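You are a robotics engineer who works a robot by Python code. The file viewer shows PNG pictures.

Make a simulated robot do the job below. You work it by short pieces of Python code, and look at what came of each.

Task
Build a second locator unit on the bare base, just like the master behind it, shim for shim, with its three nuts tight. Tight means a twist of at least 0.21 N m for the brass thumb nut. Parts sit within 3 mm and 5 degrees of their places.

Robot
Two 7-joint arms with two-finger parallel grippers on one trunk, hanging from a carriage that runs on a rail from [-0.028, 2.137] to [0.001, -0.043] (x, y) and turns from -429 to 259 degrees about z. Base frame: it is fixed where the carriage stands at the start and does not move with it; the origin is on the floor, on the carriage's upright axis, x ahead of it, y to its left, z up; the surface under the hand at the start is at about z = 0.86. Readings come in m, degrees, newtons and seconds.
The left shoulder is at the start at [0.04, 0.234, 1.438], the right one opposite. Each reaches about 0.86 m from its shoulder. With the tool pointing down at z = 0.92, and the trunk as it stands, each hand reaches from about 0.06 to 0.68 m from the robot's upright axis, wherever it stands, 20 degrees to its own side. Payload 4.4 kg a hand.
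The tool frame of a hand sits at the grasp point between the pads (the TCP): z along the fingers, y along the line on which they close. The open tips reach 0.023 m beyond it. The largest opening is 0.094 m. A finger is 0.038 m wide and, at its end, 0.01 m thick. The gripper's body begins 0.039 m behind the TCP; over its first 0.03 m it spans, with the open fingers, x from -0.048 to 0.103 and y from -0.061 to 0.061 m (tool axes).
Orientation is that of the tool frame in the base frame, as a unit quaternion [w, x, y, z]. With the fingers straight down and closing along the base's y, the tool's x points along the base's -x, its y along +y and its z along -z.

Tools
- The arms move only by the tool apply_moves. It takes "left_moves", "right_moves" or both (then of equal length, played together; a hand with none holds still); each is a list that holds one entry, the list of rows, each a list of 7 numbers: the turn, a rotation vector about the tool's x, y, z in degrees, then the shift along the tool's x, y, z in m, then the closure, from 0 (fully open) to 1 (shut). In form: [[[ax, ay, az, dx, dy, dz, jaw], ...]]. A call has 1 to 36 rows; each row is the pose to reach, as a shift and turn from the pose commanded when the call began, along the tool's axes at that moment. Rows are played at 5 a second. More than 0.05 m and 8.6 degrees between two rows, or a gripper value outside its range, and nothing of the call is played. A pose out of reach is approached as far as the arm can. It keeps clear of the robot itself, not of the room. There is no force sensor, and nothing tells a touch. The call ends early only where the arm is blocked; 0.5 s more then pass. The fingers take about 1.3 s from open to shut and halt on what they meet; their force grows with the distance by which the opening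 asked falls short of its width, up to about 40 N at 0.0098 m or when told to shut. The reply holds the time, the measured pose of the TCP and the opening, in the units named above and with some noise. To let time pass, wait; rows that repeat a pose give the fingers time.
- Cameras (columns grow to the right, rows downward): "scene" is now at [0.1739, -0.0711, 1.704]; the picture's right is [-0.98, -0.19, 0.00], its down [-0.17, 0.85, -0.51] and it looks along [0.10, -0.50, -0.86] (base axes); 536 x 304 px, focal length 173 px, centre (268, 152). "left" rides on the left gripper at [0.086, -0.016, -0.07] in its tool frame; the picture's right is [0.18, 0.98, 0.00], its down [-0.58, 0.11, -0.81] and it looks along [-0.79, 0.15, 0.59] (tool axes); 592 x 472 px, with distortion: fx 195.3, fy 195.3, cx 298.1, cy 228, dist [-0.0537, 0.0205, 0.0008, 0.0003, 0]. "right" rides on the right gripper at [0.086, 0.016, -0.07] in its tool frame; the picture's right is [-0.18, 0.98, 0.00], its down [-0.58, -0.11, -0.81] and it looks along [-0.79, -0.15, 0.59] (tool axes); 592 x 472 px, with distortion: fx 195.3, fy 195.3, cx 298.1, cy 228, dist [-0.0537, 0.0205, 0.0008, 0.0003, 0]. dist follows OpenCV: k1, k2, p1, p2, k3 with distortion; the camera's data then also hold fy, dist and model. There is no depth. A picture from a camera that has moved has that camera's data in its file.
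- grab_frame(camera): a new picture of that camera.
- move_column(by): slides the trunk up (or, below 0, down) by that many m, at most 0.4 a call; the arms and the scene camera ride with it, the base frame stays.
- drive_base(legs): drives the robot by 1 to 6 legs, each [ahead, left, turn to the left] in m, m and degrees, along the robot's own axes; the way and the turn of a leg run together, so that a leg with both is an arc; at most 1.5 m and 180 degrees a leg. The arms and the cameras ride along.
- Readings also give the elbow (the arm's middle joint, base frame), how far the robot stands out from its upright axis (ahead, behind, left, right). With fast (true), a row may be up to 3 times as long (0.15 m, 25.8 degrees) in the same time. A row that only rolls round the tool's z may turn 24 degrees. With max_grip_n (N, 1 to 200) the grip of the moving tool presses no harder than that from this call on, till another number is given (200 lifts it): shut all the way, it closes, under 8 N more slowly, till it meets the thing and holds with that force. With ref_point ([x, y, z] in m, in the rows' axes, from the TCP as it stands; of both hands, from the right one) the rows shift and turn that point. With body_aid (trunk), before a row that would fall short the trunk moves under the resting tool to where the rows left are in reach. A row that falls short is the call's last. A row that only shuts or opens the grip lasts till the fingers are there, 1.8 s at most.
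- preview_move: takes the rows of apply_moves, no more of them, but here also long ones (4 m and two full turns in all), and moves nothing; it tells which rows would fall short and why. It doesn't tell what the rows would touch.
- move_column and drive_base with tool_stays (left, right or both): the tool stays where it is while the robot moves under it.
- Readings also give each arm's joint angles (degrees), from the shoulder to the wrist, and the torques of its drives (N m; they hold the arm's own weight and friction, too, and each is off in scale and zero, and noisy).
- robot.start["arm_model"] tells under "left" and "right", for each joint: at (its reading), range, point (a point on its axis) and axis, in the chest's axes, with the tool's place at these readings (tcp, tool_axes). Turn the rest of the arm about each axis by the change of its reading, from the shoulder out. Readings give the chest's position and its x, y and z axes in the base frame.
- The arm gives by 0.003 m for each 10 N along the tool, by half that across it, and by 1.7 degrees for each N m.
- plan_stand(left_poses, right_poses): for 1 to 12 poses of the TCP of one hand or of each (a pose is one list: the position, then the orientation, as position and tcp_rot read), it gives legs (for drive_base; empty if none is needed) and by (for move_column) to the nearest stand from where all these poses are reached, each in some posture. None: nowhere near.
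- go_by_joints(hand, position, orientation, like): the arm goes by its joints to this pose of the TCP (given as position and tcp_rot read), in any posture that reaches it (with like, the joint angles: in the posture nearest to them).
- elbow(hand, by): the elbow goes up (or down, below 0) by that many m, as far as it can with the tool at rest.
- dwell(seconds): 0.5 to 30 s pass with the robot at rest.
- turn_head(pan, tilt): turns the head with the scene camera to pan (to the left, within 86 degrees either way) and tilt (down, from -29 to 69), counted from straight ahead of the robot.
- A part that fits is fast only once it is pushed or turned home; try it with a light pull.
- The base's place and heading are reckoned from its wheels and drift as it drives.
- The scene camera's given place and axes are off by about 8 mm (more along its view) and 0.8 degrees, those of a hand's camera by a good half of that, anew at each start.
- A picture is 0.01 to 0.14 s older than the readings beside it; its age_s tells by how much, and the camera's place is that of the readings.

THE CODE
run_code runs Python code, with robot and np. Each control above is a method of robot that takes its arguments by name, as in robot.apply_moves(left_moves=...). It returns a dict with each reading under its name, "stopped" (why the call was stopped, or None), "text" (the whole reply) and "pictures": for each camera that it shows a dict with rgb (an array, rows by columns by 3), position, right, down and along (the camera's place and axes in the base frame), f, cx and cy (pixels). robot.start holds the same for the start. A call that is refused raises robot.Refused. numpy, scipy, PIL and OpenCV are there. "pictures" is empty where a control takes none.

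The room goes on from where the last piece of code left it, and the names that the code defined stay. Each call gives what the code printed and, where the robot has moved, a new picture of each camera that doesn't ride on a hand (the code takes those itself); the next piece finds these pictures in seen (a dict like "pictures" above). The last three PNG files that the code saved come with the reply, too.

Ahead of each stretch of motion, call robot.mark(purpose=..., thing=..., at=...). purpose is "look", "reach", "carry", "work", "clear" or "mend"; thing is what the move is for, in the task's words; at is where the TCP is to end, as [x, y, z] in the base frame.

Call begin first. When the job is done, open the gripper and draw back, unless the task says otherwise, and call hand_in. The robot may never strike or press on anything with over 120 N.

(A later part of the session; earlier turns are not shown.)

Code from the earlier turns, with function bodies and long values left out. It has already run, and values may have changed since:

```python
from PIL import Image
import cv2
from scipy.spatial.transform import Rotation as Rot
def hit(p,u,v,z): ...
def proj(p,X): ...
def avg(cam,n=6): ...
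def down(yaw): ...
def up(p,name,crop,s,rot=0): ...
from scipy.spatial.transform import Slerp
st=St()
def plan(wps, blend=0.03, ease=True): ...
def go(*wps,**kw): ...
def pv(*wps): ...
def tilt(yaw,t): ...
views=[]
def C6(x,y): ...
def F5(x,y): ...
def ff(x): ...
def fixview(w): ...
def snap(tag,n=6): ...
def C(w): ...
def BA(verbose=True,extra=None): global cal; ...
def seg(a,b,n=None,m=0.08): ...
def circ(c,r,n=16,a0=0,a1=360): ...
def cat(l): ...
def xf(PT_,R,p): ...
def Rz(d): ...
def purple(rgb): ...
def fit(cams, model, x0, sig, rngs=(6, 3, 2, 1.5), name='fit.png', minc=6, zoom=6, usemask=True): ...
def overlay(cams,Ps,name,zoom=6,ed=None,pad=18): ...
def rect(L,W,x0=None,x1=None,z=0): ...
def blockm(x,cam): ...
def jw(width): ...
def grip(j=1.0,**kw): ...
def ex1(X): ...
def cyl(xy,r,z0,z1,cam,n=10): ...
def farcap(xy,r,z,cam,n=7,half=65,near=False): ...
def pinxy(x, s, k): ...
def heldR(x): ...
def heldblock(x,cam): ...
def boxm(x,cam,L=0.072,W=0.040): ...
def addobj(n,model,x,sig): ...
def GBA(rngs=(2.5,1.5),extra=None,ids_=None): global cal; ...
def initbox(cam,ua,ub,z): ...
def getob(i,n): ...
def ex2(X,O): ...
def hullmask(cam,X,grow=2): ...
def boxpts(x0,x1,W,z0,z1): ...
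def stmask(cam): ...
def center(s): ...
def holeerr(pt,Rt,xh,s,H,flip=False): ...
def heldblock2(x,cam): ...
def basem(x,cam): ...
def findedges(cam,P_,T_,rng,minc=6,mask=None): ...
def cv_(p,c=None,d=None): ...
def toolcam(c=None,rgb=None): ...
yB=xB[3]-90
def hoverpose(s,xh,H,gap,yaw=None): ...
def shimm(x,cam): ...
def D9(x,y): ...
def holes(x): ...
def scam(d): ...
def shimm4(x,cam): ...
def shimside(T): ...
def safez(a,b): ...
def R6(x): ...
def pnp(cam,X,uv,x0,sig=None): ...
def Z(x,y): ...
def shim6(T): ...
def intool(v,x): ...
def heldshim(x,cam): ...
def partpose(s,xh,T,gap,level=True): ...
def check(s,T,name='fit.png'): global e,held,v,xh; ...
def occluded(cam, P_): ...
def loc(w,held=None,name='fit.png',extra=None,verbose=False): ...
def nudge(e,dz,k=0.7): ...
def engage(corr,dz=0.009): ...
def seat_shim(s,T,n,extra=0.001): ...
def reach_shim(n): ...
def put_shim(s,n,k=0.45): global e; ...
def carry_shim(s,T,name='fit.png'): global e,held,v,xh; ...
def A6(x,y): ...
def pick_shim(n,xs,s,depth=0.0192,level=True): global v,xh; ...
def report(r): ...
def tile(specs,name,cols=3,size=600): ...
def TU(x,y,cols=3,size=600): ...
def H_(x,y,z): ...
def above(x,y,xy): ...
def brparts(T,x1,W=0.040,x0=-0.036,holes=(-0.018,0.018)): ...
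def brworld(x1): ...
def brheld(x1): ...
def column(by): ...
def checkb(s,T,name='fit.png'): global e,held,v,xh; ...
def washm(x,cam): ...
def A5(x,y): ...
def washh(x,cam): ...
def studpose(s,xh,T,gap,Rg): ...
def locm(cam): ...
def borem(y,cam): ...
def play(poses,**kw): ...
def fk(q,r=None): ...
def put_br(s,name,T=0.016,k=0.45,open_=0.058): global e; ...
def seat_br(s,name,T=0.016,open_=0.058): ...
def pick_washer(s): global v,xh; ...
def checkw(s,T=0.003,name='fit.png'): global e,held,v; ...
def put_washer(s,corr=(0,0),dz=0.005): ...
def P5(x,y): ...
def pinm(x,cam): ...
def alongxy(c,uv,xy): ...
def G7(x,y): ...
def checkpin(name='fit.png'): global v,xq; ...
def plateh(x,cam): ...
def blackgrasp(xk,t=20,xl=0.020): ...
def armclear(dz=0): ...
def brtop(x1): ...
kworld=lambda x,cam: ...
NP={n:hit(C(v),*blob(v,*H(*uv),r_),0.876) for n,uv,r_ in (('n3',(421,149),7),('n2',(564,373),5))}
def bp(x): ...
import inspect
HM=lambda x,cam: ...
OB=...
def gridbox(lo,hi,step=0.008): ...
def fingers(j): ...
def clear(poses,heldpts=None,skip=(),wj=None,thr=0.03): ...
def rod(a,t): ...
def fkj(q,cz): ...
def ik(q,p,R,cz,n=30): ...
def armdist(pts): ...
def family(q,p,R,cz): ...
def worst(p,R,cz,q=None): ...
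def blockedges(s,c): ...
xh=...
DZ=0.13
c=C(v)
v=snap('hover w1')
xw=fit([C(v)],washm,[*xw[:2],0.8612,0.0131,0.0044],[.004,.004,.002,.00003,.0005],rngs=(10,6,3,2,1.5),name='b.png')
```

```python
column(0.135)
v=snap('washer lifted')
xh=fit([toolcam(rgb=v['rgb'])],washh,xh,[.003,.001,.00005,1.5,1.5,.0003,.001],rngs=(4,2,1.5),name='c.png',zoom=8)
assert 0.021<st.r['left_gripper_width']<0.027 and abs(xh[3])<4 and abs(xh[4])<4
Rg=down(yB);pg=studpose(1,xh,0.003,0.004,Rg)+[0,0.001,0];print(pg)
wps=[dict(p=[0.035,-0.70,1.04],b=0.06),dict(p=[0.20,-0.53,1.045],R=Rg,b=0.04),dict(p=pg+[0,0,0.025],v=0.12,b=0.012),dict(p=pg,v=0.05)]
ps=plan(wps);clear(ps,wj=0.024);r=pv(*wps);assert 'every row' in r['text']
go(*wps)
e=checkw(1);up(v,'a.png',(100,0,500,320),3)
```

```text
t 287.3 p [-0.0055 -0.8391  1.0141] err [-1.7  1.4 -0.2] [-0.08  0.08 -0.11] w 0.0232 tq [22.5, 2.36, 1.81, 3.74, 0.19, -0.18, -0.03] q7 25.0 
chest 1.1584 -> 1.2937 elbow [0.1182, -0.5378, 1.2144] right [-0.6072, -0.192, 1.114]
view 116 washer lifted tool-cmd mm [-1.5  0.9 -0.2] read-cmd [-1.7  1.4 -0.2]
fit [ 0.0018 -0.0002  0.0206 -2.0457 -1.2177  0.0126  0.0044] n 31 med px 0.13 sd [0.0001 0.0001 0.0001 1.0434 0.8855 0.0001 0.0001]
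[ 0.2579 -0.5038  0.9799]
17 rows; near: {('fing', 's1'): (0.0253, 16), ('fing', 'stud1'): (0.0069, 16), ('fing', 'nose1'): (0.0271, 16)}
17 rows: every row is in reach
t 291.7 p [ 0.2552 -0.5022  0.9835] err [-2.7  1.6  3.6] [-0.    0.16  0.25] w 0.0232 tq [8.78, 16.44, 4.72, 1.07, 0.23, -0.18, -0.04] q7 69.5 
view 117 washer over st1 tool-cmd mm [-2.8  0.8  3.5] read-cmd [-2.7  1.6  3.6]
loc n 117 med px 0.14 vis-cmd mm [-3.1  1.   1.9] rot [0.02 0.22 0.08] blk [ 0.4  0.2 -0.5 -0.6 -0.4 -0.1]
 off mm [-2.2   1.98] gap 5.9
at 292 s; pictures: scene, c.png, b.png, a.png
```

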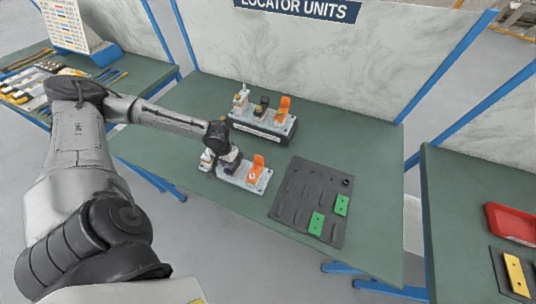

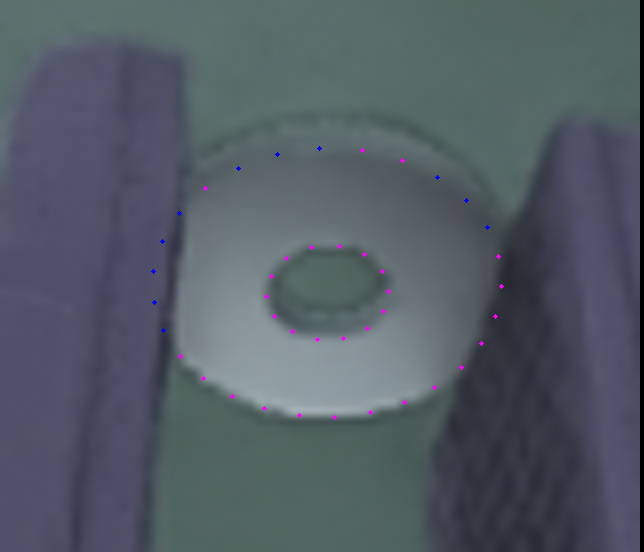

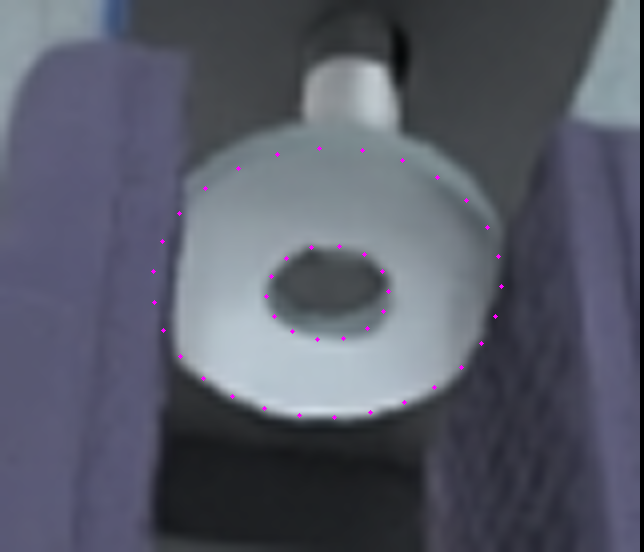

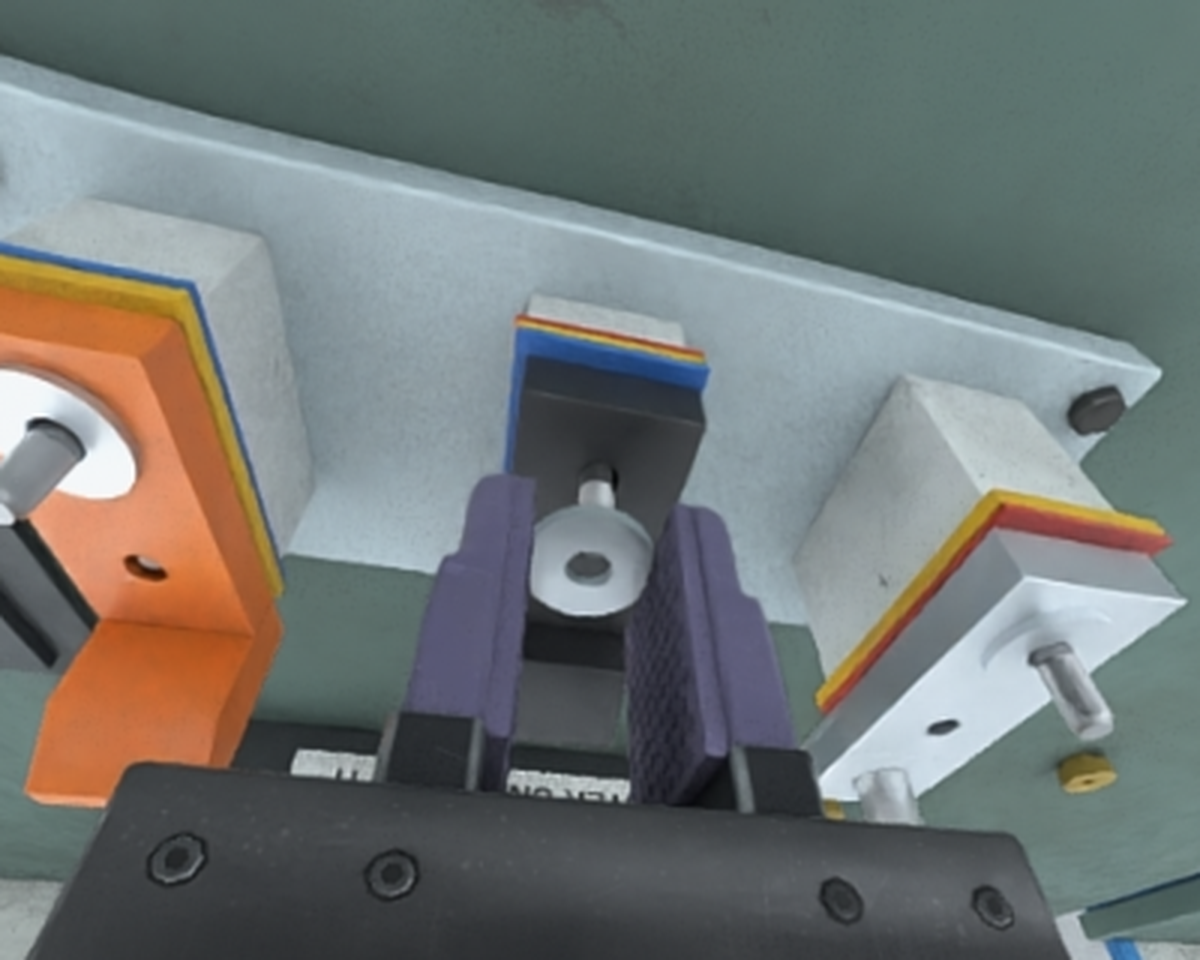

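```python
go(dict(p=st.p+np.r_[-e*0.65,-0.003],v=0.012))
e=checkw(1)
```

```text
t 292.6 p [ 0.2571 -0.505   0.9788] err [-2.2  0.1  1.9] [-0.    0.16  0.25] w 0.0232 tq [8.2, 16.73, 4.57, 0.77, 0.27, -0.08, -0.09] q7 68.9 
view 118 washer over st1 tool-cmd mm [-2.3 -0.4  1.8] read-cmd [-2.2  0.1  1.9]
loc n 113 med px 0.22 vis-cmd mm [-2.5 -0.1  0.8] rot [0.05 0.21 0.07] blk [ 0.5  0.1 -0.5 -0.5 -0.4 -0.2]
 off mm [-0.16 -0.4 ] gap 1.8
at 293 s; pictures: scene, b.png
```

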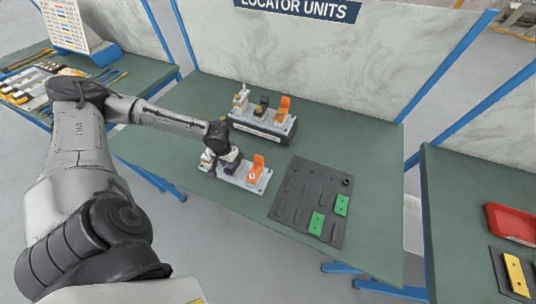

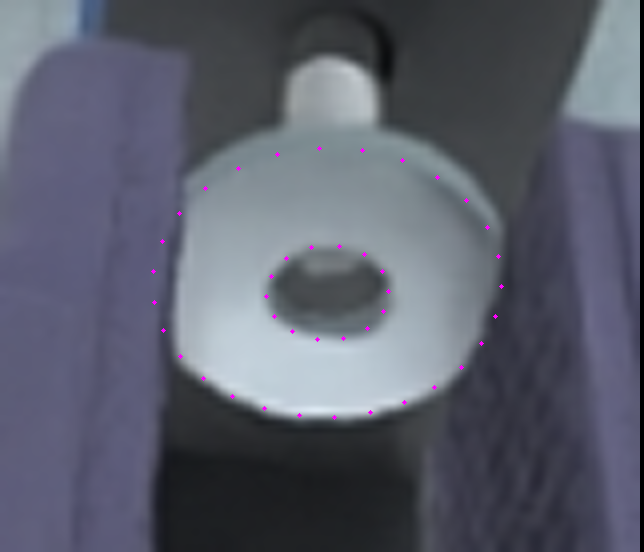

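```python
put_washer(1,(0,0.0001),dz=0.006)
v=snap('w1 released');up(v,'a.png',(100,0,500,320),3)
```

```text
t 293.6 p [ 0.2561 -0.5037  0.9728] err [-3.2  1.3  1.9] [0.08 0.24 0.25] w 0.0232 tq [8.32, 16.81, 4.48, 0.92, 0.16, -0.02, -0.05] q7 69.2 
view 119 washer over st1 tool-cmd mm [-3.   1.   1.9] read-cmd [-3.2  1.3  1.9]
loc n 116 med px 0.23 vis-cmd mm [-3.1  1.   0.6] rot [0.07 0.19 0.07] blk [ 0.2  0.2 -0.6 -0.6 -0.3 -0.2]
 off mm [-0.71  0.81] gap -4.4
t 294.7 p [ 0.2566 -0.503   0.954 ] err [-2.7  2.   2.8] [-0.08  0.08  0.25] w 0.0232 tq [8.38, 16.27, 4.37, 0.47, -0.03, -0.16, -0.05] q7 69.4 
view 120 washer down tool-cmd mm [-3.   1.3  2.4] read-cmd [-2.7  2.   2.8]
t 295.6 p [ 0.2562 -0.5033  0.954 ] err [-3.1  1.7  2.8] [-0.08  0.08  0.25] w 0.0418 tq [7.88, 16.89, 3.77, 0.45, 0.19, -0.24, -0.1] q7 69.5 
view 121 w1 released tool-cmd mm [-3.4  1.   2.4] read-cmd [-3.1  1.7  2.8]
at 296 s; pictures: scene, b.png, c.png, a.png
```

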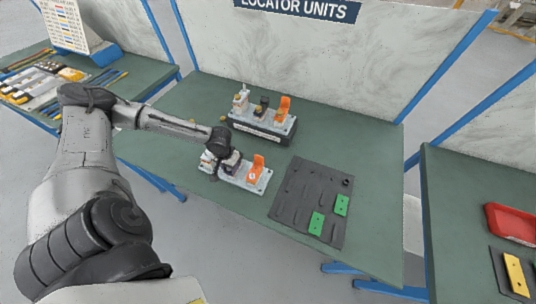

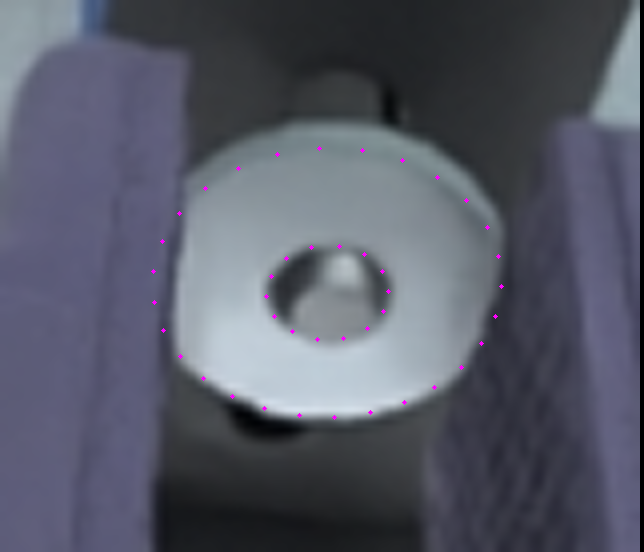

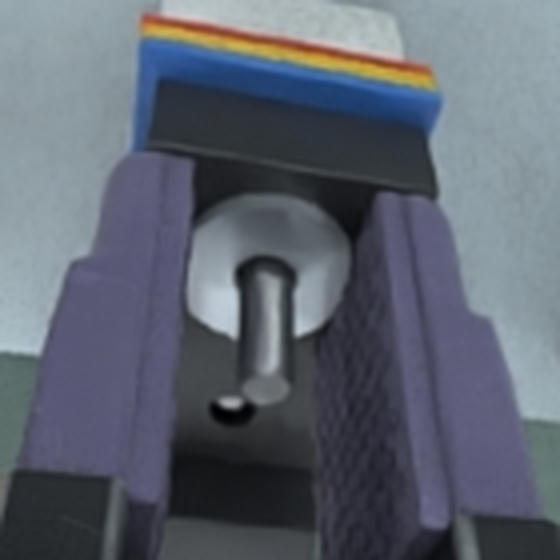

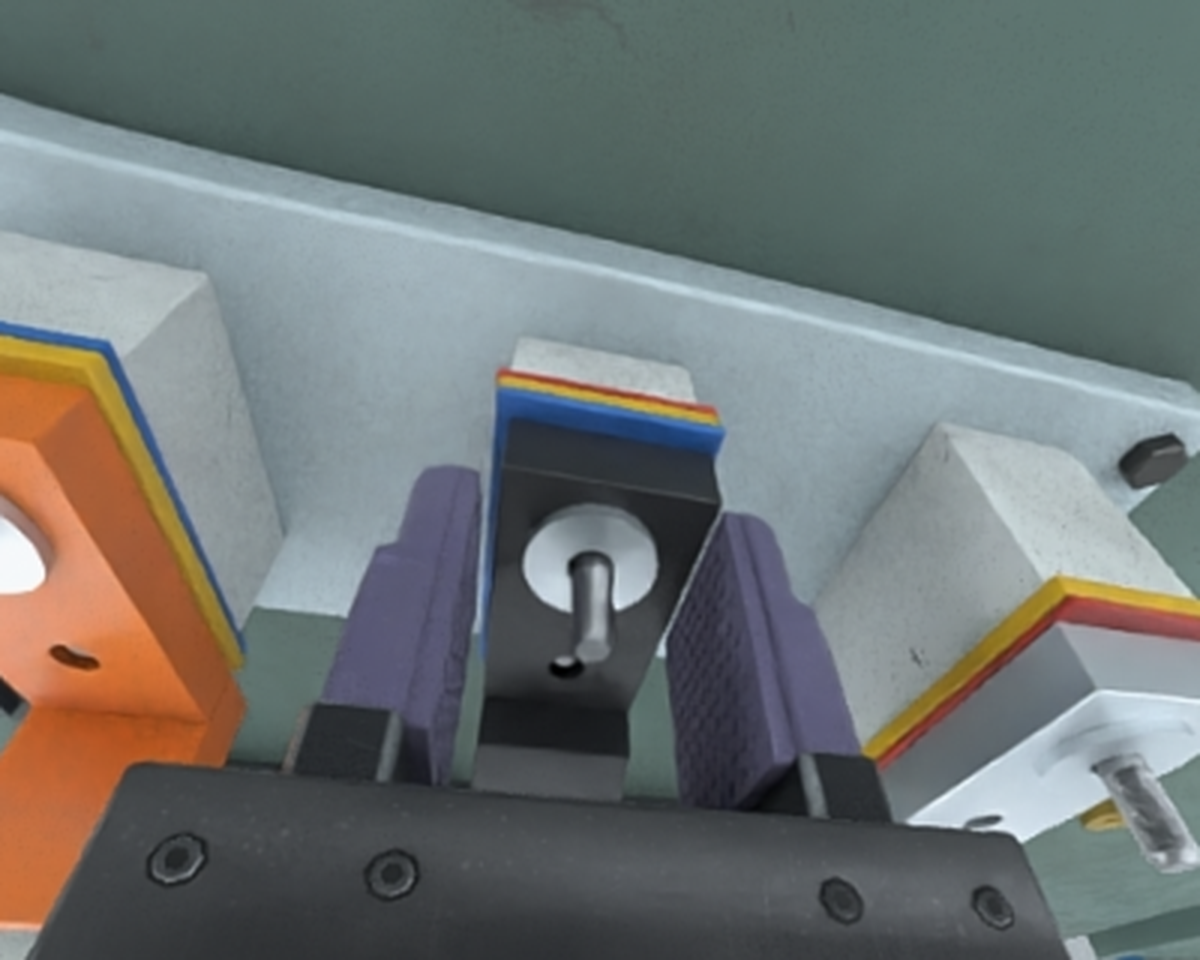

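```python
print([(w['id'],w['tag']) for w in views])
print(NP if not hasattr(NP,'shape') else NP.shape)
N0={'n2':(0.483,-0.780),'n3':(0.628,-0.690),'n1':(0.763,-0.604)}
cand=[]
for w in views:
    c=C(w)
    for k,xy in N0.items():
        P_=np.array([[*xy,0.868]]);d=P_[0]-c['position'];dist=np.linalg.norm(d)
        if d@c['along']/dist>0.55:
            uv=proj(c,P_)[0]
            if 15<uv[0]<577 and 15<uv[1]<457:
                px=w['rgb'][int(uv[1]),int(uv[0])].astype(int)
                if px[0]>px[2]+35: cand.append((round(dist,3),k,w['id'],int(np.degrees(np.arcsin(-d[2]/dist))),uv.round()))
cand.sort(key=lambda a:a[0]);print(cand[:24])
tiles=[]
for dist,k,i,el,uv in cand[:24]:
    h=int(195*0.04/dist)+4;im=Image.fromarray(views[i]['rgb']).crop((int(uv[0])-h,int(uv[1])-h,int(uv[0])+h,int(uv[1])+h)).resize((240,240),Image.LANCZOS);tiles.append(np.array(im))
while len(tiles)%6: tiles.append(tiles[0]*0)
Image.fromarray(np.concatenate([np.concatenate(tiles[i:i+6],1) for i in range(0,len(tiles),6)],0)).save('a.png')
```

```text
[(0, 'afterturn'), (1, 'master'), (2, 'hover b1'), (3, 'low b1'), (4, 'at b1'), (5, 'carry b1'), (6, 'hover st3'), (7, 'on stud3'), (8, 'down3'), (9, 'hover b3'), (10, 'grip b3'), (11, 'hover st2'), (12, 'near st2'), (13, 'near st2 b'), (14, 'near st2 c'), (15, 'on st2'), (16, 'down2'), (17, 'hover b2'), (18, 'grip b2'), (19, 'hover st1'), (20, 'near st1'), (21, 'on st1'), (22, 'down1'), (23, 'hover y2'), (24, 'at y2'), (25, 'grip y2'), (26, 'over st0'), (27, 'over st0'), (28, 'over st0'), (29, 'seated y2'), (30, 'hover r1'), (31, 'grip r1'), (32, 'over st0'), (33, 'over st0'), (34, 'seated r1'), (35, 'hover r2'), (36, 'grip r2'), (37, 'over st1'), (38, 'over st1'), (39, 'seated r2'), (40, 'hover y3'), (41, 'grip y3'), (42, 'over st1'), (43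, 'over st1'), (44, 'seated y3'), (45, 'hover bl1'), (46, 'grip bl1'), (47, 'over st1'), (48, 'over st1'), (49, 'seated bl1'), (50, 'hover bl2'), (51, 'at bl2'), (52, 'at bl2 b'), (53, 'grip bl2'), (54, 'over st2'), (55, 'over st2'), (56, 'seated bl2'), (57, 'hover y1'), (58, 'grip y1'), (59, 'over st2'), (60, 'over st2'), (61, 'seated y1'), (62, 'hover orange'), (63, 'grip orange'), (64, 'over st2'), (65, 'over st2'), (66, 'over st2'), (67, 'seated'), (68, 'hover w2'), (69, 'at w2'), (70, 'at w2'), (71, 'grip w2'), (72, 'washer over st2'), (73, 'washer over st2'), (74, 'washer over st2'), (75, 'washer down'), (76, 'hover plate'), (77, 'grip plate'), (78, 'hover plate 2'), (79, 'hover plate 3'), (80, 'at plate'), (81, 'grip plate'), (82, 'over st0'), (83, 'over st0'), (84, 'over st0'), (85, 'seated'), (86, 'hover w3'), (87, 'at washer'), (88, 'grip washer'), (89, 'washer over st0'), (90, 'washer over st0'), (91, 'washer over st0'), (92, 'washer down'), (93, 'hover pin'), (94, 'at pin'), (95, 'grip pin'), (96, 'pin over bore'), (97, 'pin near'), (98, 'pin in'), (99, 'pin home'), (100, 'high black'), (101, 'hover black'), (102, 'at black'), (103, 'pre grip black'), (104, 'grip black'), (105, 'blocked'), (106, 'lifted'), (107, 'over st1'), (108, 'over st1'), (109, 'on st1'), (110, 'seated'), (111, 'black released'), (112, 'above w1'), (113, 'hover w1'), (114, 'at washer'), (115, 'grip washer'), (116, 'washer lifted'), (117, 'washer over st1'), (118, 'washer over st1'), (119, 'washer over st1'), (120, 'washer down'), (121, 'w1 released')]
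{'n3': array([ 0.6278, -0.6904,  0.876 ]), 'n2': array([ 0.4827, -0.7799,  0.876 ])}
[(np.float64(0.139), 'n3', 105, 50, array([68., 66.])), (np.float64(0.142), 'n3', 102, 51, array([70., 67.])), (np.float64(0.142), 'n3', 103, 51, array([70., 67.])), (np.float64(0.171), 'n3', 101, 57, array([113.,  40.])), (np.float64(0.19), 'n2', 101, 49, array([282., 250.])), (np.float64(0.239), 'n2', 3, 32, array([312., 240.])), (np.float64(0.263), 'n1', 76, 24, array([329., 267.])), (np.float64(0.265), 'n1', 79, 26, array([325., 260.])), (np.float64(0.28), 'n3', 3, 27, array([464., 223.])), (np.float64(0.297), 'n2', 2, 41, array([322., 210.])), (np.float64(0.316), 'n3', 4, 18, array([568., 236.])), (np.float64(0.331), 'n3', 2, 36, array([446., 189.])), (np.float64(0.338), 'n2', 100, 68, array([282., 184.])), (np.float64(0.36), 'n2', 18, 20, array([ 58., 234.])), (np.float64(0.368), 'n2', 17, 24, array([ 76., 215.])), (np.float64(0.39), 'n3', 99, 28, array([441., 227.])), (np.float64(0.394), 'n3', 98, 29, array([439., 222.])), (np.float64(0.398), 'n3', 97, 30, array([438., 220.])), (np.float64(0.403), 'n3', 22, 21, array([427., 263.])), (np.float64(0.405), 'n3', 85, 24, array([428., 247.])), (np.float64(0.407), 'n2', 16, 16, array([ 84., 268.])), (np.float64(0.408), 'n3', 34, 23, array([425., 254.])), (np.float64(0.408), 'n3', 96, 32, array([432., 211.])), (np.float64(0.409), 'n3', 29, 23, array([425., 259.]))]
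at 296 s; pictures: a.png
```

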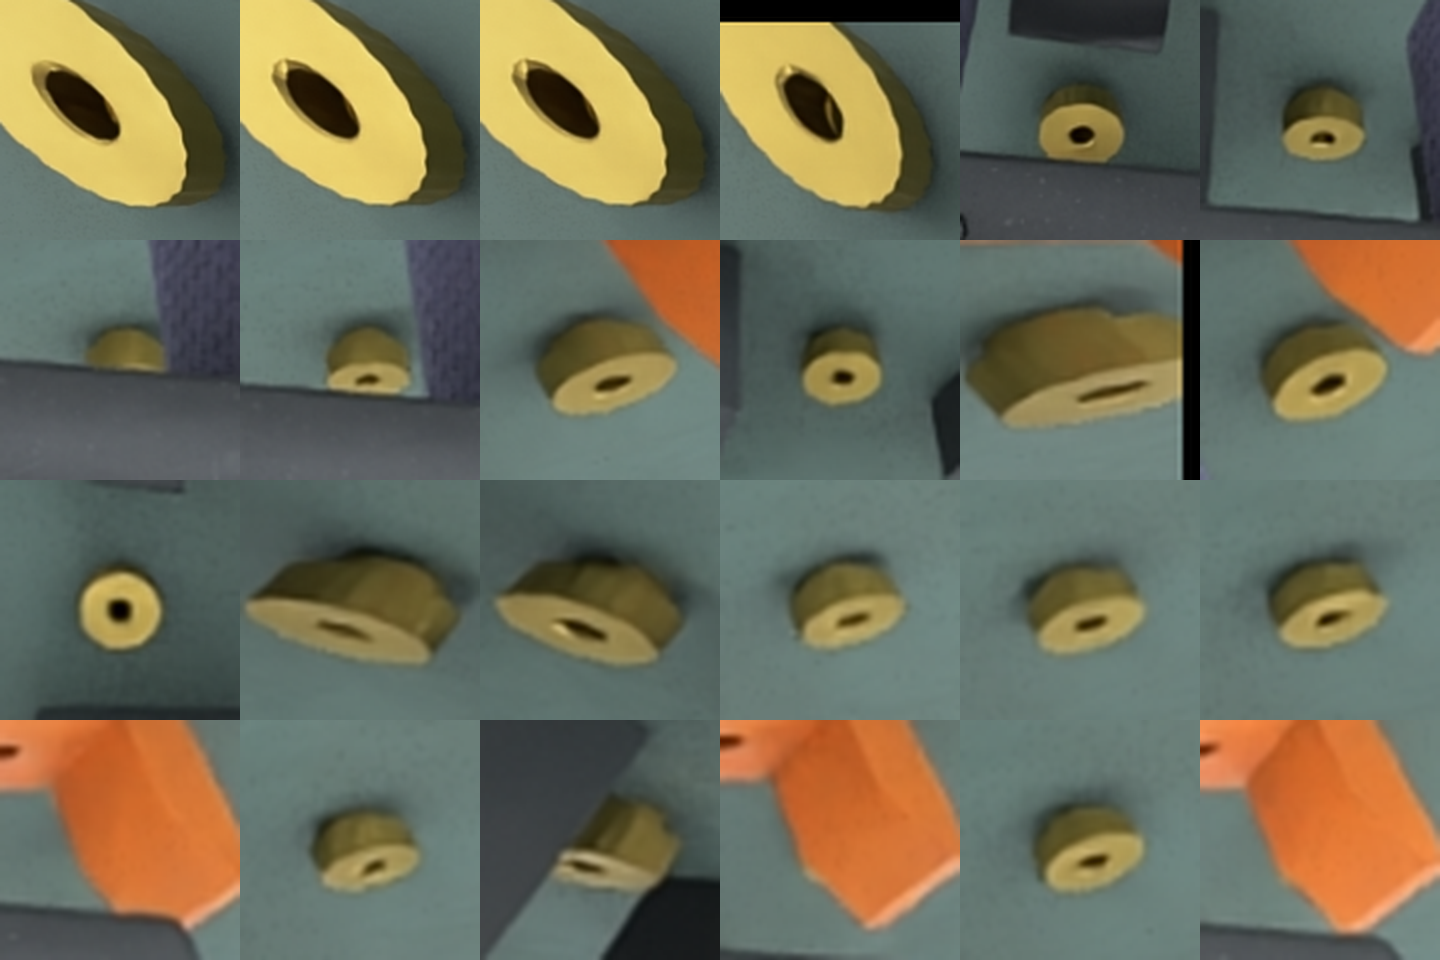

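```python
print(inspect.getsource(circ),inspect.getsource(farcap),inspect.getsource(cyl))
def arc(xy,r,z,cam,n,half,near=True):
    d=cam['position'][:2]-np.array(xy);a0=np.arctan2(d[1],d[0])+(0 if near else np.pi);a=a0+np.radians(np.linspace(-half,half,n))
    return np.c_[xy[0]+r*np.cos(a),xy[1]+r*np.sin(a),np.full(n,z)],np.c_[-np.sin(a),np.cos(a),np.zeros(n)]
def nutm(x,cam): # x,y,ztop,R,hh
    return cat([circ((x[0],x[1],x[2]),x[3],36),arc(x[:2],x[3],x[2]-x[4],cam,12,60)])
xn2=fit([C(views[i]) for i in (101,3,2,100)],nutm,[0.4827,-0.7799,0.876,0.015,0.012],[.003,.003,.003,.002,.003],rngs=(4,3,2,1.5),name='a.png',zoom=8)
xn3=fit([C(views[i]) for i in (103,101,106,3,2)],nutm,[0.6278,-0.6904,0.876,0.015,0.012],[.003,.003,.003,.002,.003],rngs=(6,4,3,2,1.5),name='b.png',zoom=4)
```

```text
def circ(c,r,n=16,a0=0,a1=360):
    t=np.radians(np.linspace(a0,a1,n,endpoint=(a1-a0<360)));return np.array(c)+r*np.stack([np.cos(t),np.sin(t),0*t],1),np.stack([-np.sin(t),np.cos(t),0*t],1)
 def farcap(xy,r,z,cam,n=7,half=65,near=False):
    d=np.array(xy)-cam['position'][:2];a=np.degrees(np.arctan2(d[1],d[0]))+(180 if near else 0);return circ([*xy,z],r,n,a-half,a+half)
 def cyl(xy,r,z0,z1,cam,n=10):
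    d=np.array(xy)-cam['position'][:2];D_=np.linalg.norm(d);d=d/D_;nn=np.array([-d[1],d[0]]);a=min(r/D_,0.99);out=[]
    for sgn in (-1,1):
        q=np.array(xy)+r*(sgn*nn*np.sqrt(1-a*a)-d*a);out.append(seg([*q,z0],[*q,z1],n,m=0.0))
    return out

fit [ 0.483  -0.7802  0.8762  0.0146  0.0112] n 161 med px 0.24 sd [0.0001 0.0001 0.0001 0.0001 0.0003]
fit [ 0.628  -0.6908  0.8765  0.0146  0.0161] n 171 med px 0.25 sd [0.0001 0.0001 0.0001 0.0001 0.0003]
at 296 s; pictures: a.png, b.png
```

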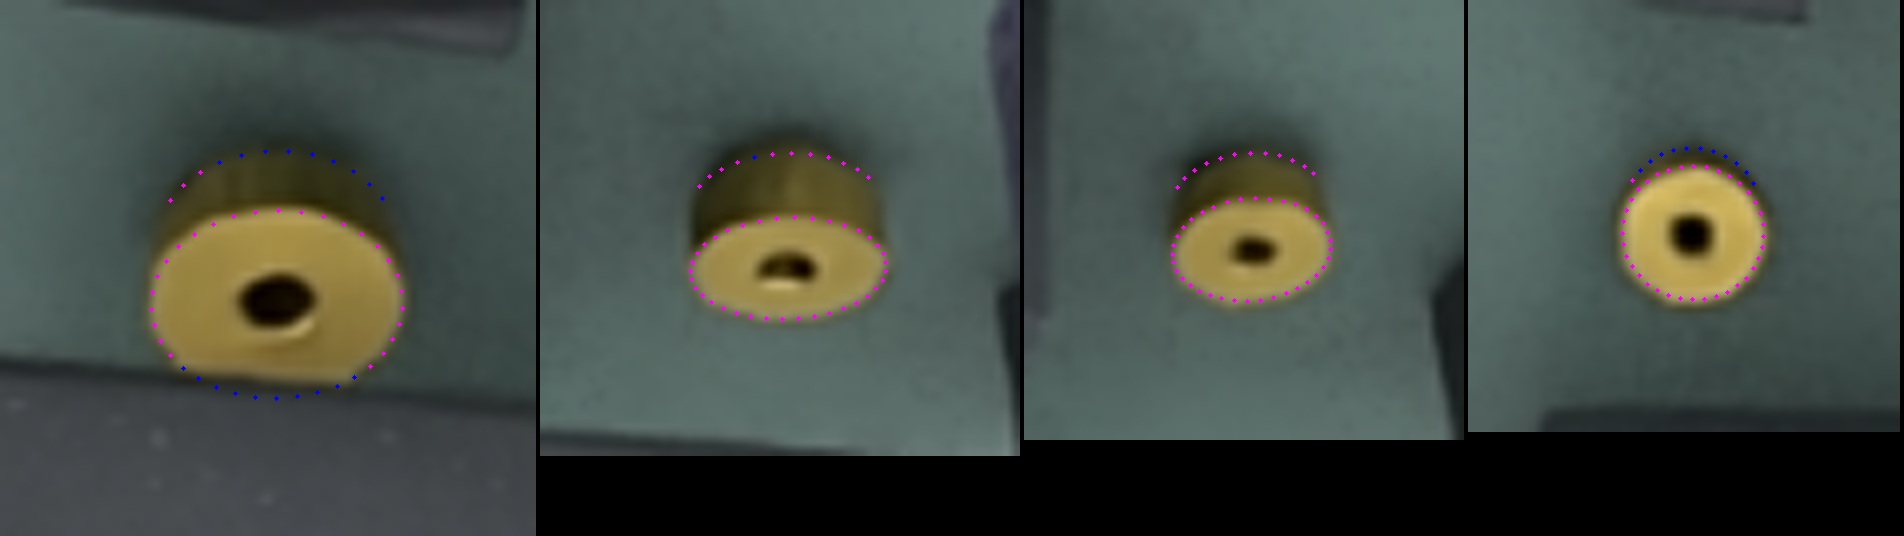

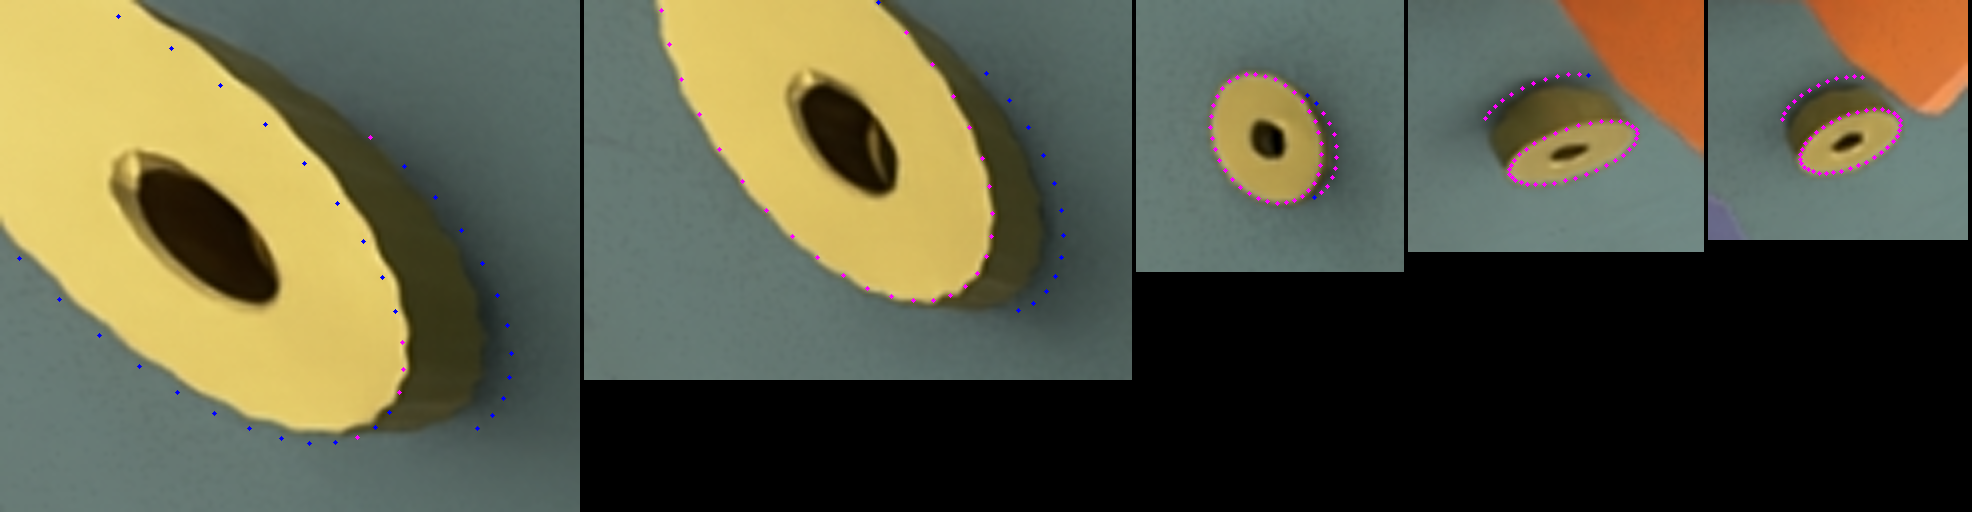

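```python
for cz in (1.21,1.23,1.245):
    print('chest',cz)
    for nm,p,R in [('n2',[0.483,-0.780,0.886],down(-180)),('n2 hi',[0.483,-0.780,0.95],down(-180)),('n3',[0.628,-0.691,0.886],down(-130)),('n3 hi',[0.6,-0.67,0.96],down(-130)),('mid',[0.46,-0.66,1.03],down(-130)),('s0',[0.362,-0.5016,0.992],down(-89)),('s1',[0.2567,-0.503,0.958],down(-89)),('s2',[0.1514,-0.5043,0.972],down(-89)),('n1',[0.763,-0.604,0.889],tilt(-36,16))]:
        print('  ',nm,worst(p,R,cz))
```

```text
chest 1.21
   n2 {'n': 55, 'worst': (0.044, 'pin0'), 'best': (0.089, 'm0'), 'q3': (-145, 144)}
   n2 hi {'n': 57, 'worst': (0.066, 'pin0'), 'best': (0.109, 'm0'), 'q3': (-142, 145)}
   n3 {'n': 56, 'worst': (0.093, 'stud0'), 'best': (0.19, 'bench'), 'q3': (-143, 143)}
   n3 hi {'n': 33, 'worst': (0.242, 'm0'), 'best': (0.242, 'm0'), 'q3': (-144, -21)}
   mid {'n': 36, 'worst': (0.189, 'm0'), 'best': (0.189, 'm0'), 'q3': (-145, -29)}
   s0 {'n': 37, 'worst': (0.155, 'stud0'), 'best': (0.16, 'pin0'), 'q3': (-132, -44)}
   s1 {'n': 33, 'worst': (0.154, 'stud0'), 'best': (0.161, 'pin0'), 'q3': (-142, -19)}
   s2 {'n': 24, 'worst': (0.101, 'stud0'), 'best': (0.158, 'nose2'), 'q3': (-146, -15)}
   n1 {'n': 57, 'worst': (0.128, 's0'), 'best': (0.186, 'bench'), 'q3': (-142, 114)}
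chest 1.23
   n2 {'n': 54, 'worst': (0.06, 'pin0'), 'best': (0.088, 'm0'), 'q3': (-145, 142)}
   n2 hi {'n': 56, 'worst': (0.078, 'pin0'), 'best': (0.109, 'm0'), 'q3': (-143, 142)}
   n3 {'n': 55, 'worst': (0.115, 'stud0'), 'best': (0.19, 'pin0'), 'q3': (-143, 145)}
   n3 hi {'n': 34, 'worst': (0.242, 'm0'), 'best': (0.242, 'm0'), 'q3': (-143, -13)}
   mid {'n': 36, 'worst': (0.189, 'm0'), 'best': (0.189, 'm0'), 'q3': (-144, -28)}
   s0 {'n': 39, 'worst': (0.154, 'stud0'), 'best': (0.16, 'pin0'), 'q3': (-135, -43)}
   s1 {'n': 35, 'worst': (0.158, 'stud0'), 'best': (0.161, 'pin0'), 'q3': (-145, -17)}
   s2 {'n': 24, 'worst': (0.106, 'stud0'), 'best': (0.158, 'nose2'), 'q3': (-142, -12)}
   n1 {'n': 56, 'worst': (0.148, 's0'), 'best': (0.186, 'bench'), 'q3': (-141, 131)}
chest 1.245
   n2 {'n': 54, 'worst': (0.072, 'm0'), 'best': (0.087, 'm0'), 'q3': (-145, 145)}
   n2 hi {'n': 56, 'worst': (0.087, 'pin0'), 'best': (0.109, 'm0'), 'q3': (-144, 144)}
   n3 {'n': 54, 'worst': (0.135, 'pin0'), 'best': (0.184, 'pin0'), 'q3': (-143, 146)}
   n3 hi {'n': 64, 'worst': (0.08, 'stud0'), 'best': (0.242, 'pin0'), 'q3': (-146, 119)}
   mid {'n': 36, 'worst': (0.189, 'm0'), 'best': (0.189, 'm0'), 'q3': (-146, -27)}
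   s0 {'n': 40, 'worst': (0.158, 'stud0'), 'best': (0.16, 'pin0'), 'q3': (-136, -42)}
   s1 {'n': 37, 'worst': (0.16, 'pin0'), 'best': (0.161, 'pin0'), 'q3': (-142, -14)}
   s2 {'n': 25, 'worst': (0.111, 'stud0'), 'best': (0.158, 'nose2'), 'q3': (-143, -10)}
   n1 {'n': 55, 'worst': (0.166, 'stud0'), 'best': (0.186, 'bench'), 'q3': (-135, 142)}
at 296 s; pictures: none, as the robot has not moved
```

```python
ims=[]
for i in (100,2,17):
    c=C(views[i]);im=np.array(Image.fromarray(views[i]['rgb']).resize((592*3,472*3),Image.LANCZOS))
    P_=np.r_[seg((0.433,-0.745,0.927),(0.433,-0.885,0.927),15,m=0)[0],seg((0.433,-0.745,0.8585),(0.433,-0.885,0.8585),15,m=0)[0],seg((0.433,-0.745,0.8585),(0.433,-0.745,0.927),8,m=0)[0],seg((0.42,-0.755,0.95),(0.42,-0.875,0.95),8,m=0)[0]]
    uv=proj(c,P_)
    for u in uv: cv2.circle(im,(int(u[0]*3+1),int(u[1]*3+1)),2,(255,0,255),-1)
    m=uv.mean(0)*3;x0=int(np.clip(m[0]-300,0,592*3-600));y0=int(np.clip(m[1]-300,0,472*3-600));ims.append(im[y0:y0+600,x0:x0+600])
Image.fromarray(np.concatenate(ims,1)).save('a.png')
```

```text
at 296 s; pictures: a.png
```

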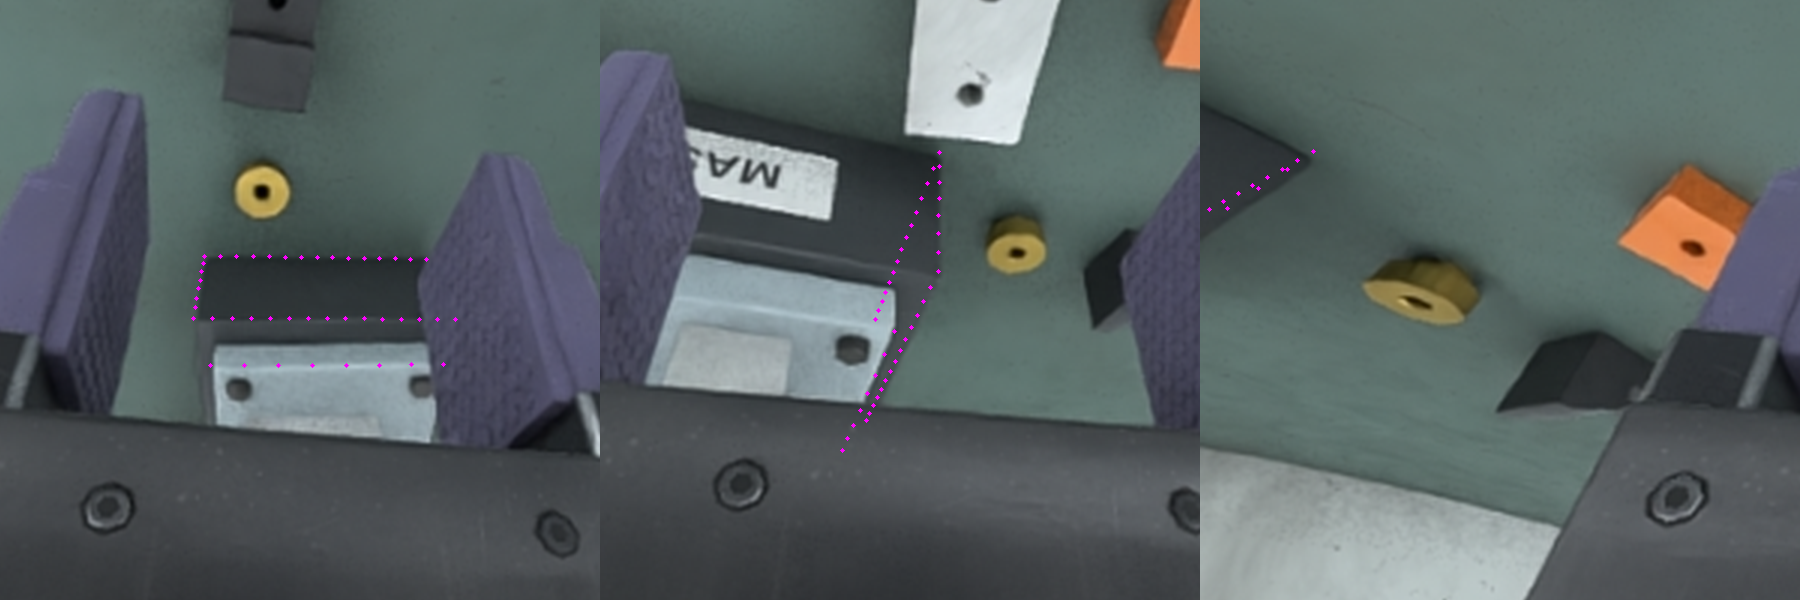

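```python
OB['ped']=([0.089,-0.893,0.86],[0.433,-0.745,0.927]);OB['mbase']=([0.10,-0.88,0.86],[0.42,-0.755,0.95])
Rn=down(-179.3);DZ=0.05;n2=xn2[:2].copy()
sl=Slerp([0,1],Rot.from_matrix([st.R,Rn]))
wps=[dict(p=st.p+[0,0,0.085],v=0.16,b=0.03),dict(p=[0.33,-0.54,1.06],R=sl(0.25).as_matrix(),jaw=jw(0.046),b=0.04),dict(p=[0.47,-0.67,1.05],R=sl(0.85).as_matrix(),b=0.05),dict(p=[n2[0]+0.004,n2[1],0.985],R=Rn,b=0.02),dict(p=[n2[0]+0.002,n2[1],0.912+DZ],v=0.1)]
ps=plan(wps);clear(ps);r=pv(*wps,dict(p=[n2[0],n2[1],0.886+DZ],v=0.03))
for i in range(0,len(ps),3): print(i,ps[i][0].round(3),worst(ps[i][0],ps[i][1],1.294))
clear([(np.r_[n2,0.889],Rn,jw(0.046))])
```

```text
19 rows; near: {('body', 'nose2'): (0.0292, 0), ('fing', 'pin0'): (0.0268, 9), ('fing', 's1'): (0.0043, 0), ('fing', 'stud1'): (0.0137, 0), ('fing', 'nose1'): (0.0258, 0)}
23 rows: every row is in reach
0 [ 0.259 -0.505  0.959] {'n': 40, 'worst': (0.125, 'stud2'), 'best': (0.16, 'pin0'), 'q3': (-142, 81)}
3 [ 0.271 -0.511  1.037] {'n': 34, 'worst': (0.216, 'pin0'), 'best': (0.217, 'pin0'), 'q3': (-146, -21)}
6 [ 0.336 -0.548  1.057] {'n': 41, 'worst': (0.204, 'stud0'), 'best': (0.216, 'pin0'), 'q3': (-146, -32)}
9 [ 0.394 -0.6    1.055] {'n': 41, 'worst': (0.189, 'pin0'), 'best': (0.215, 'pin0'), 'q3': (-146, -33)}
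12 [ 0.45  -0.654  1.05 ] {'n': 36, 'worst': (0.204, 'm0'), 'best': (0.204, 'm0'), 'q3': (-146, -26)}
15 [ 0.482 -0.748  1.004] {'n': 60, 'worst': (0.11, 'pin0'), 'best': (0.146, 'm0'), 'q3': (-141, 144)}
18 [ 0.485 -0.78   0.962] {'n': 55, 'worst': (0.104, 'm0'), 'best': (0.117, 'm0'), 'q3': (-145, 145)}
1 rows; near: {('body', 'ped'): (0.0019, 0), ('body', 'mbase'): (0.0148, 0), ('fing', 'bench'): (0.0069, 0)}
at 296 s; pictures: scene
```

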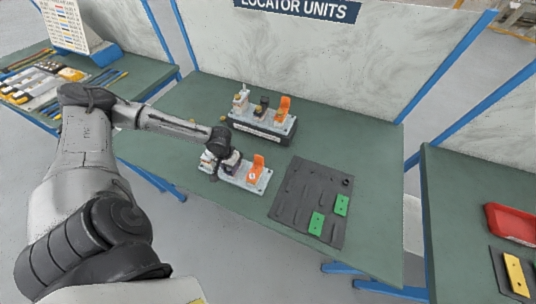

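```python
robot.mark(purpose='reach',thing='brass thumb nut',at=[*n2.tolist(),0.889])
go(*wps);print(st.r['left_joint angles'],armdist(fkj(st.r['left_joint angles'],1.294-DZ)[2]))
assert armdist(fkj(st.r['left_joint angles'],1.294-DZ)[2])[0]>0.07
column(-DZ)
v=snap('hover n2');up(v,'a.png',(100,0,500,320),3)
def nutt(x,cam): return cat([circ((x[0],x[1],x[2]),x[3],40)])
xn=fit([C(v)],nutt,[*n2,0.8762,0.0147],[.004,.004,.002,.00005],rngs=(8,5,3,2),name='b.png')
print(xn[:3]-v['wp'],armdist(fkj(st.r['left_joint angles'],st.r['chest position'][2])[2]))
up(avg('scene'),'c.png',(140,20,320,170),6)
```

```text
t 299.7 p [ 0.4806 -0.7762  0.9637] err [-4.4  4.   1.7] [0.11 0.12 0.22] w 0.0453 tq [13.38, 16.97, 2.91, 1.72, 0.12, -0.04, -0.02] q7 -96.1 
[46.3, 62.7, -38.6, 36.3, 70.4, -81.6, -96.1] (0.091, 'm0')
t 300.9 p [ 0.4802 -0.778   0.914 ] err [-4.8  2.2  2. ] [-0.    0.11  0.33] w 0.0453 tq [13.38, 16.27, 2.92, 0.98, 0.1, -0.05, -0.12] q7 -95.9 
chest 1.2975 -> 1.2437 elbow [0.4148, -0.4619, 1.1318] right [-0.6075, -0.1943, 1.0646]
view 122 hover n2 tool-cmd mm [-5.1  2.   2.4] read-cmd [-4.8  2.2  2. ]
fit [ 0.4812 -0.7808  0.8748  0.0147] n 40 med px 0.13 sd [0.0004 0.0001 0.0005 0.0001]
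[ 0.0013 -0.0026 -0.0396] (0.09, 'm0')
at 301 s; pictures: scene, a.png, b.png, c.png
```

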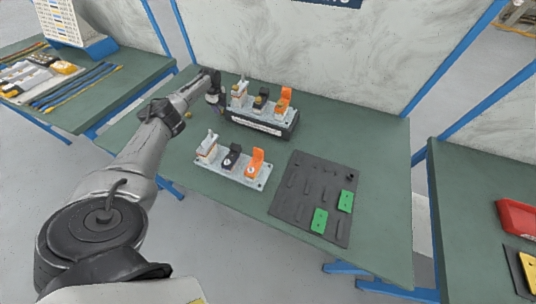

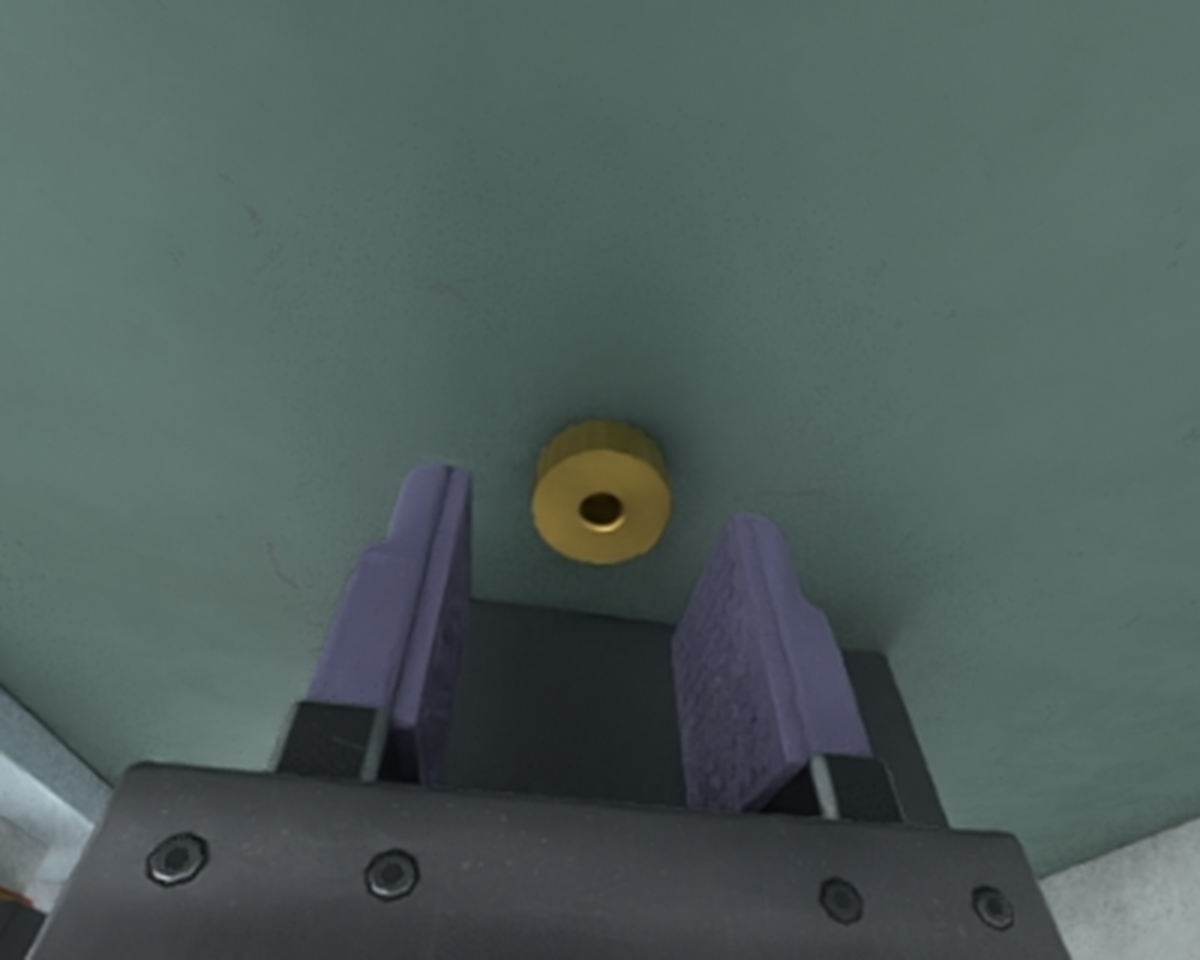

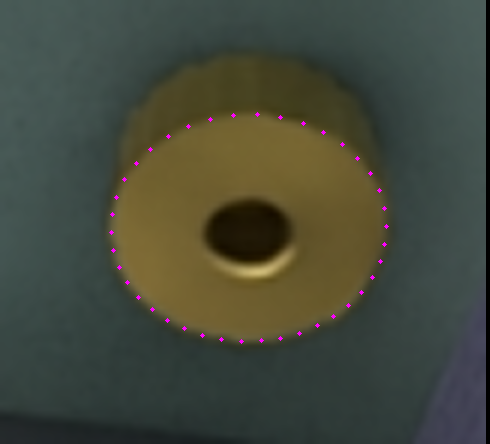

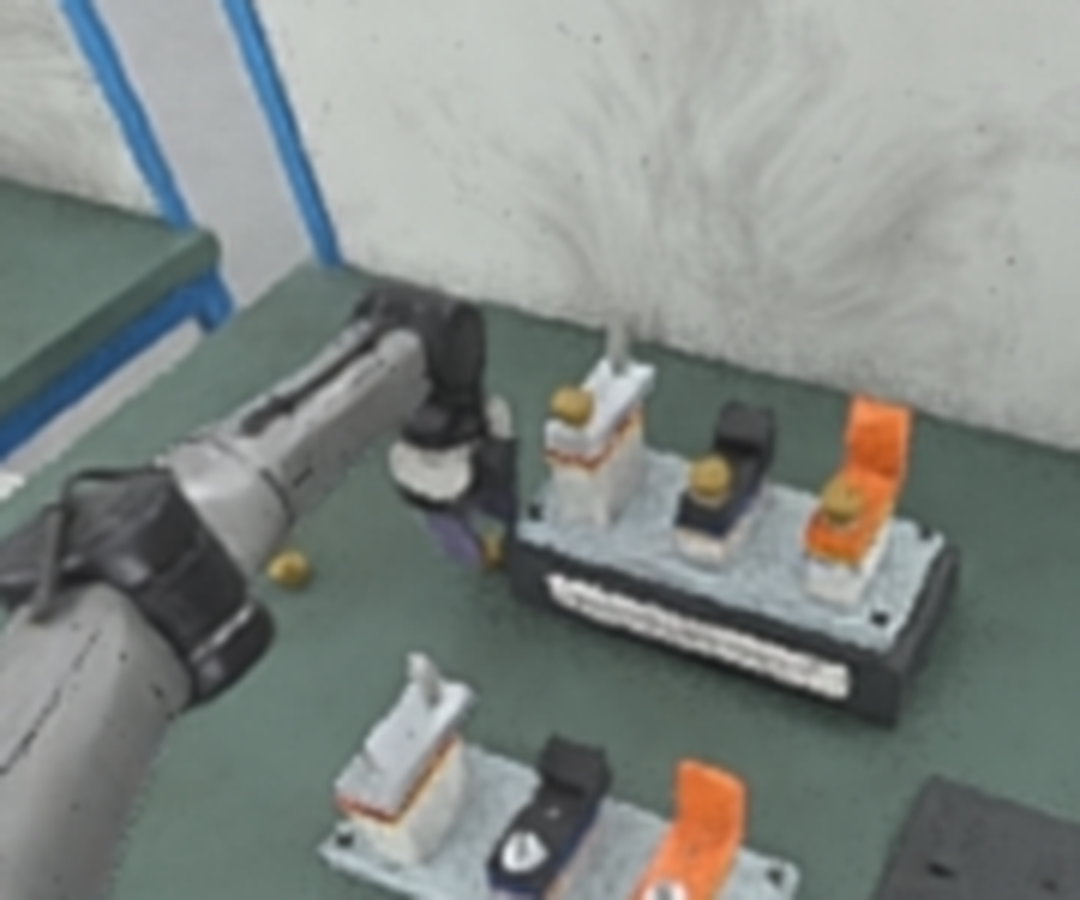

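```python
go(dict(p=st.p+[0.0014,-0.0016,-0.018],v=0.04,b=0.003),dict(p=st.p+[0.0014,-0.0016,-0.0245],v=0.02))
v=snap('at n2');up(v,'a.png',(200,90,400,270),5)
xn=fit([C(v)],nutt,[0.4823,-0.7808,0.8762,0.0146],[.004,.004,.002,.00005],rngs=(8,5,3,2),name='b.png')
it=v['wR'].T@(xn[:3]-v['wp']);print('in tool',it)
xx=fit([C(v),C(views[122])],nutt,xn,[.004,.004,.002,.0005],rngs=(3,2),name=None);print(v['wR'].T@(xx[:3]-v['wp']))
```

```text
t 302.4 p [ 0.4826 -0.7791  0.8896] err [-3.8  2.7  2.1] [-0.    0.11  0.22] w 0.0453 tq [13.46, 15.53, 2.54, 1.55, 0.17, -0.06, -0.04] q7 -99.5 
view 123 at n2 tool-cmd mm [-4.3  2.1  1.9] read-cmd [-3.8  2.7  2.1]
fit [ 0.4843 -0.7808  0.8764  0.0146] n 19 med px 0.15 sd [0.0005 0.0001 0.0004 0.0001]
in tool [0.0022 0.0012 0.013 ]
fit [ 0.4782 -0.7815  0.8707  0.0153] n 58 med px 0.2 sd [0.0006 0.0002 0.0008 0.0001]
[-0.0039  0.0019  0.0186]
at 302 s; pictures: scene, a.png, b.png
```

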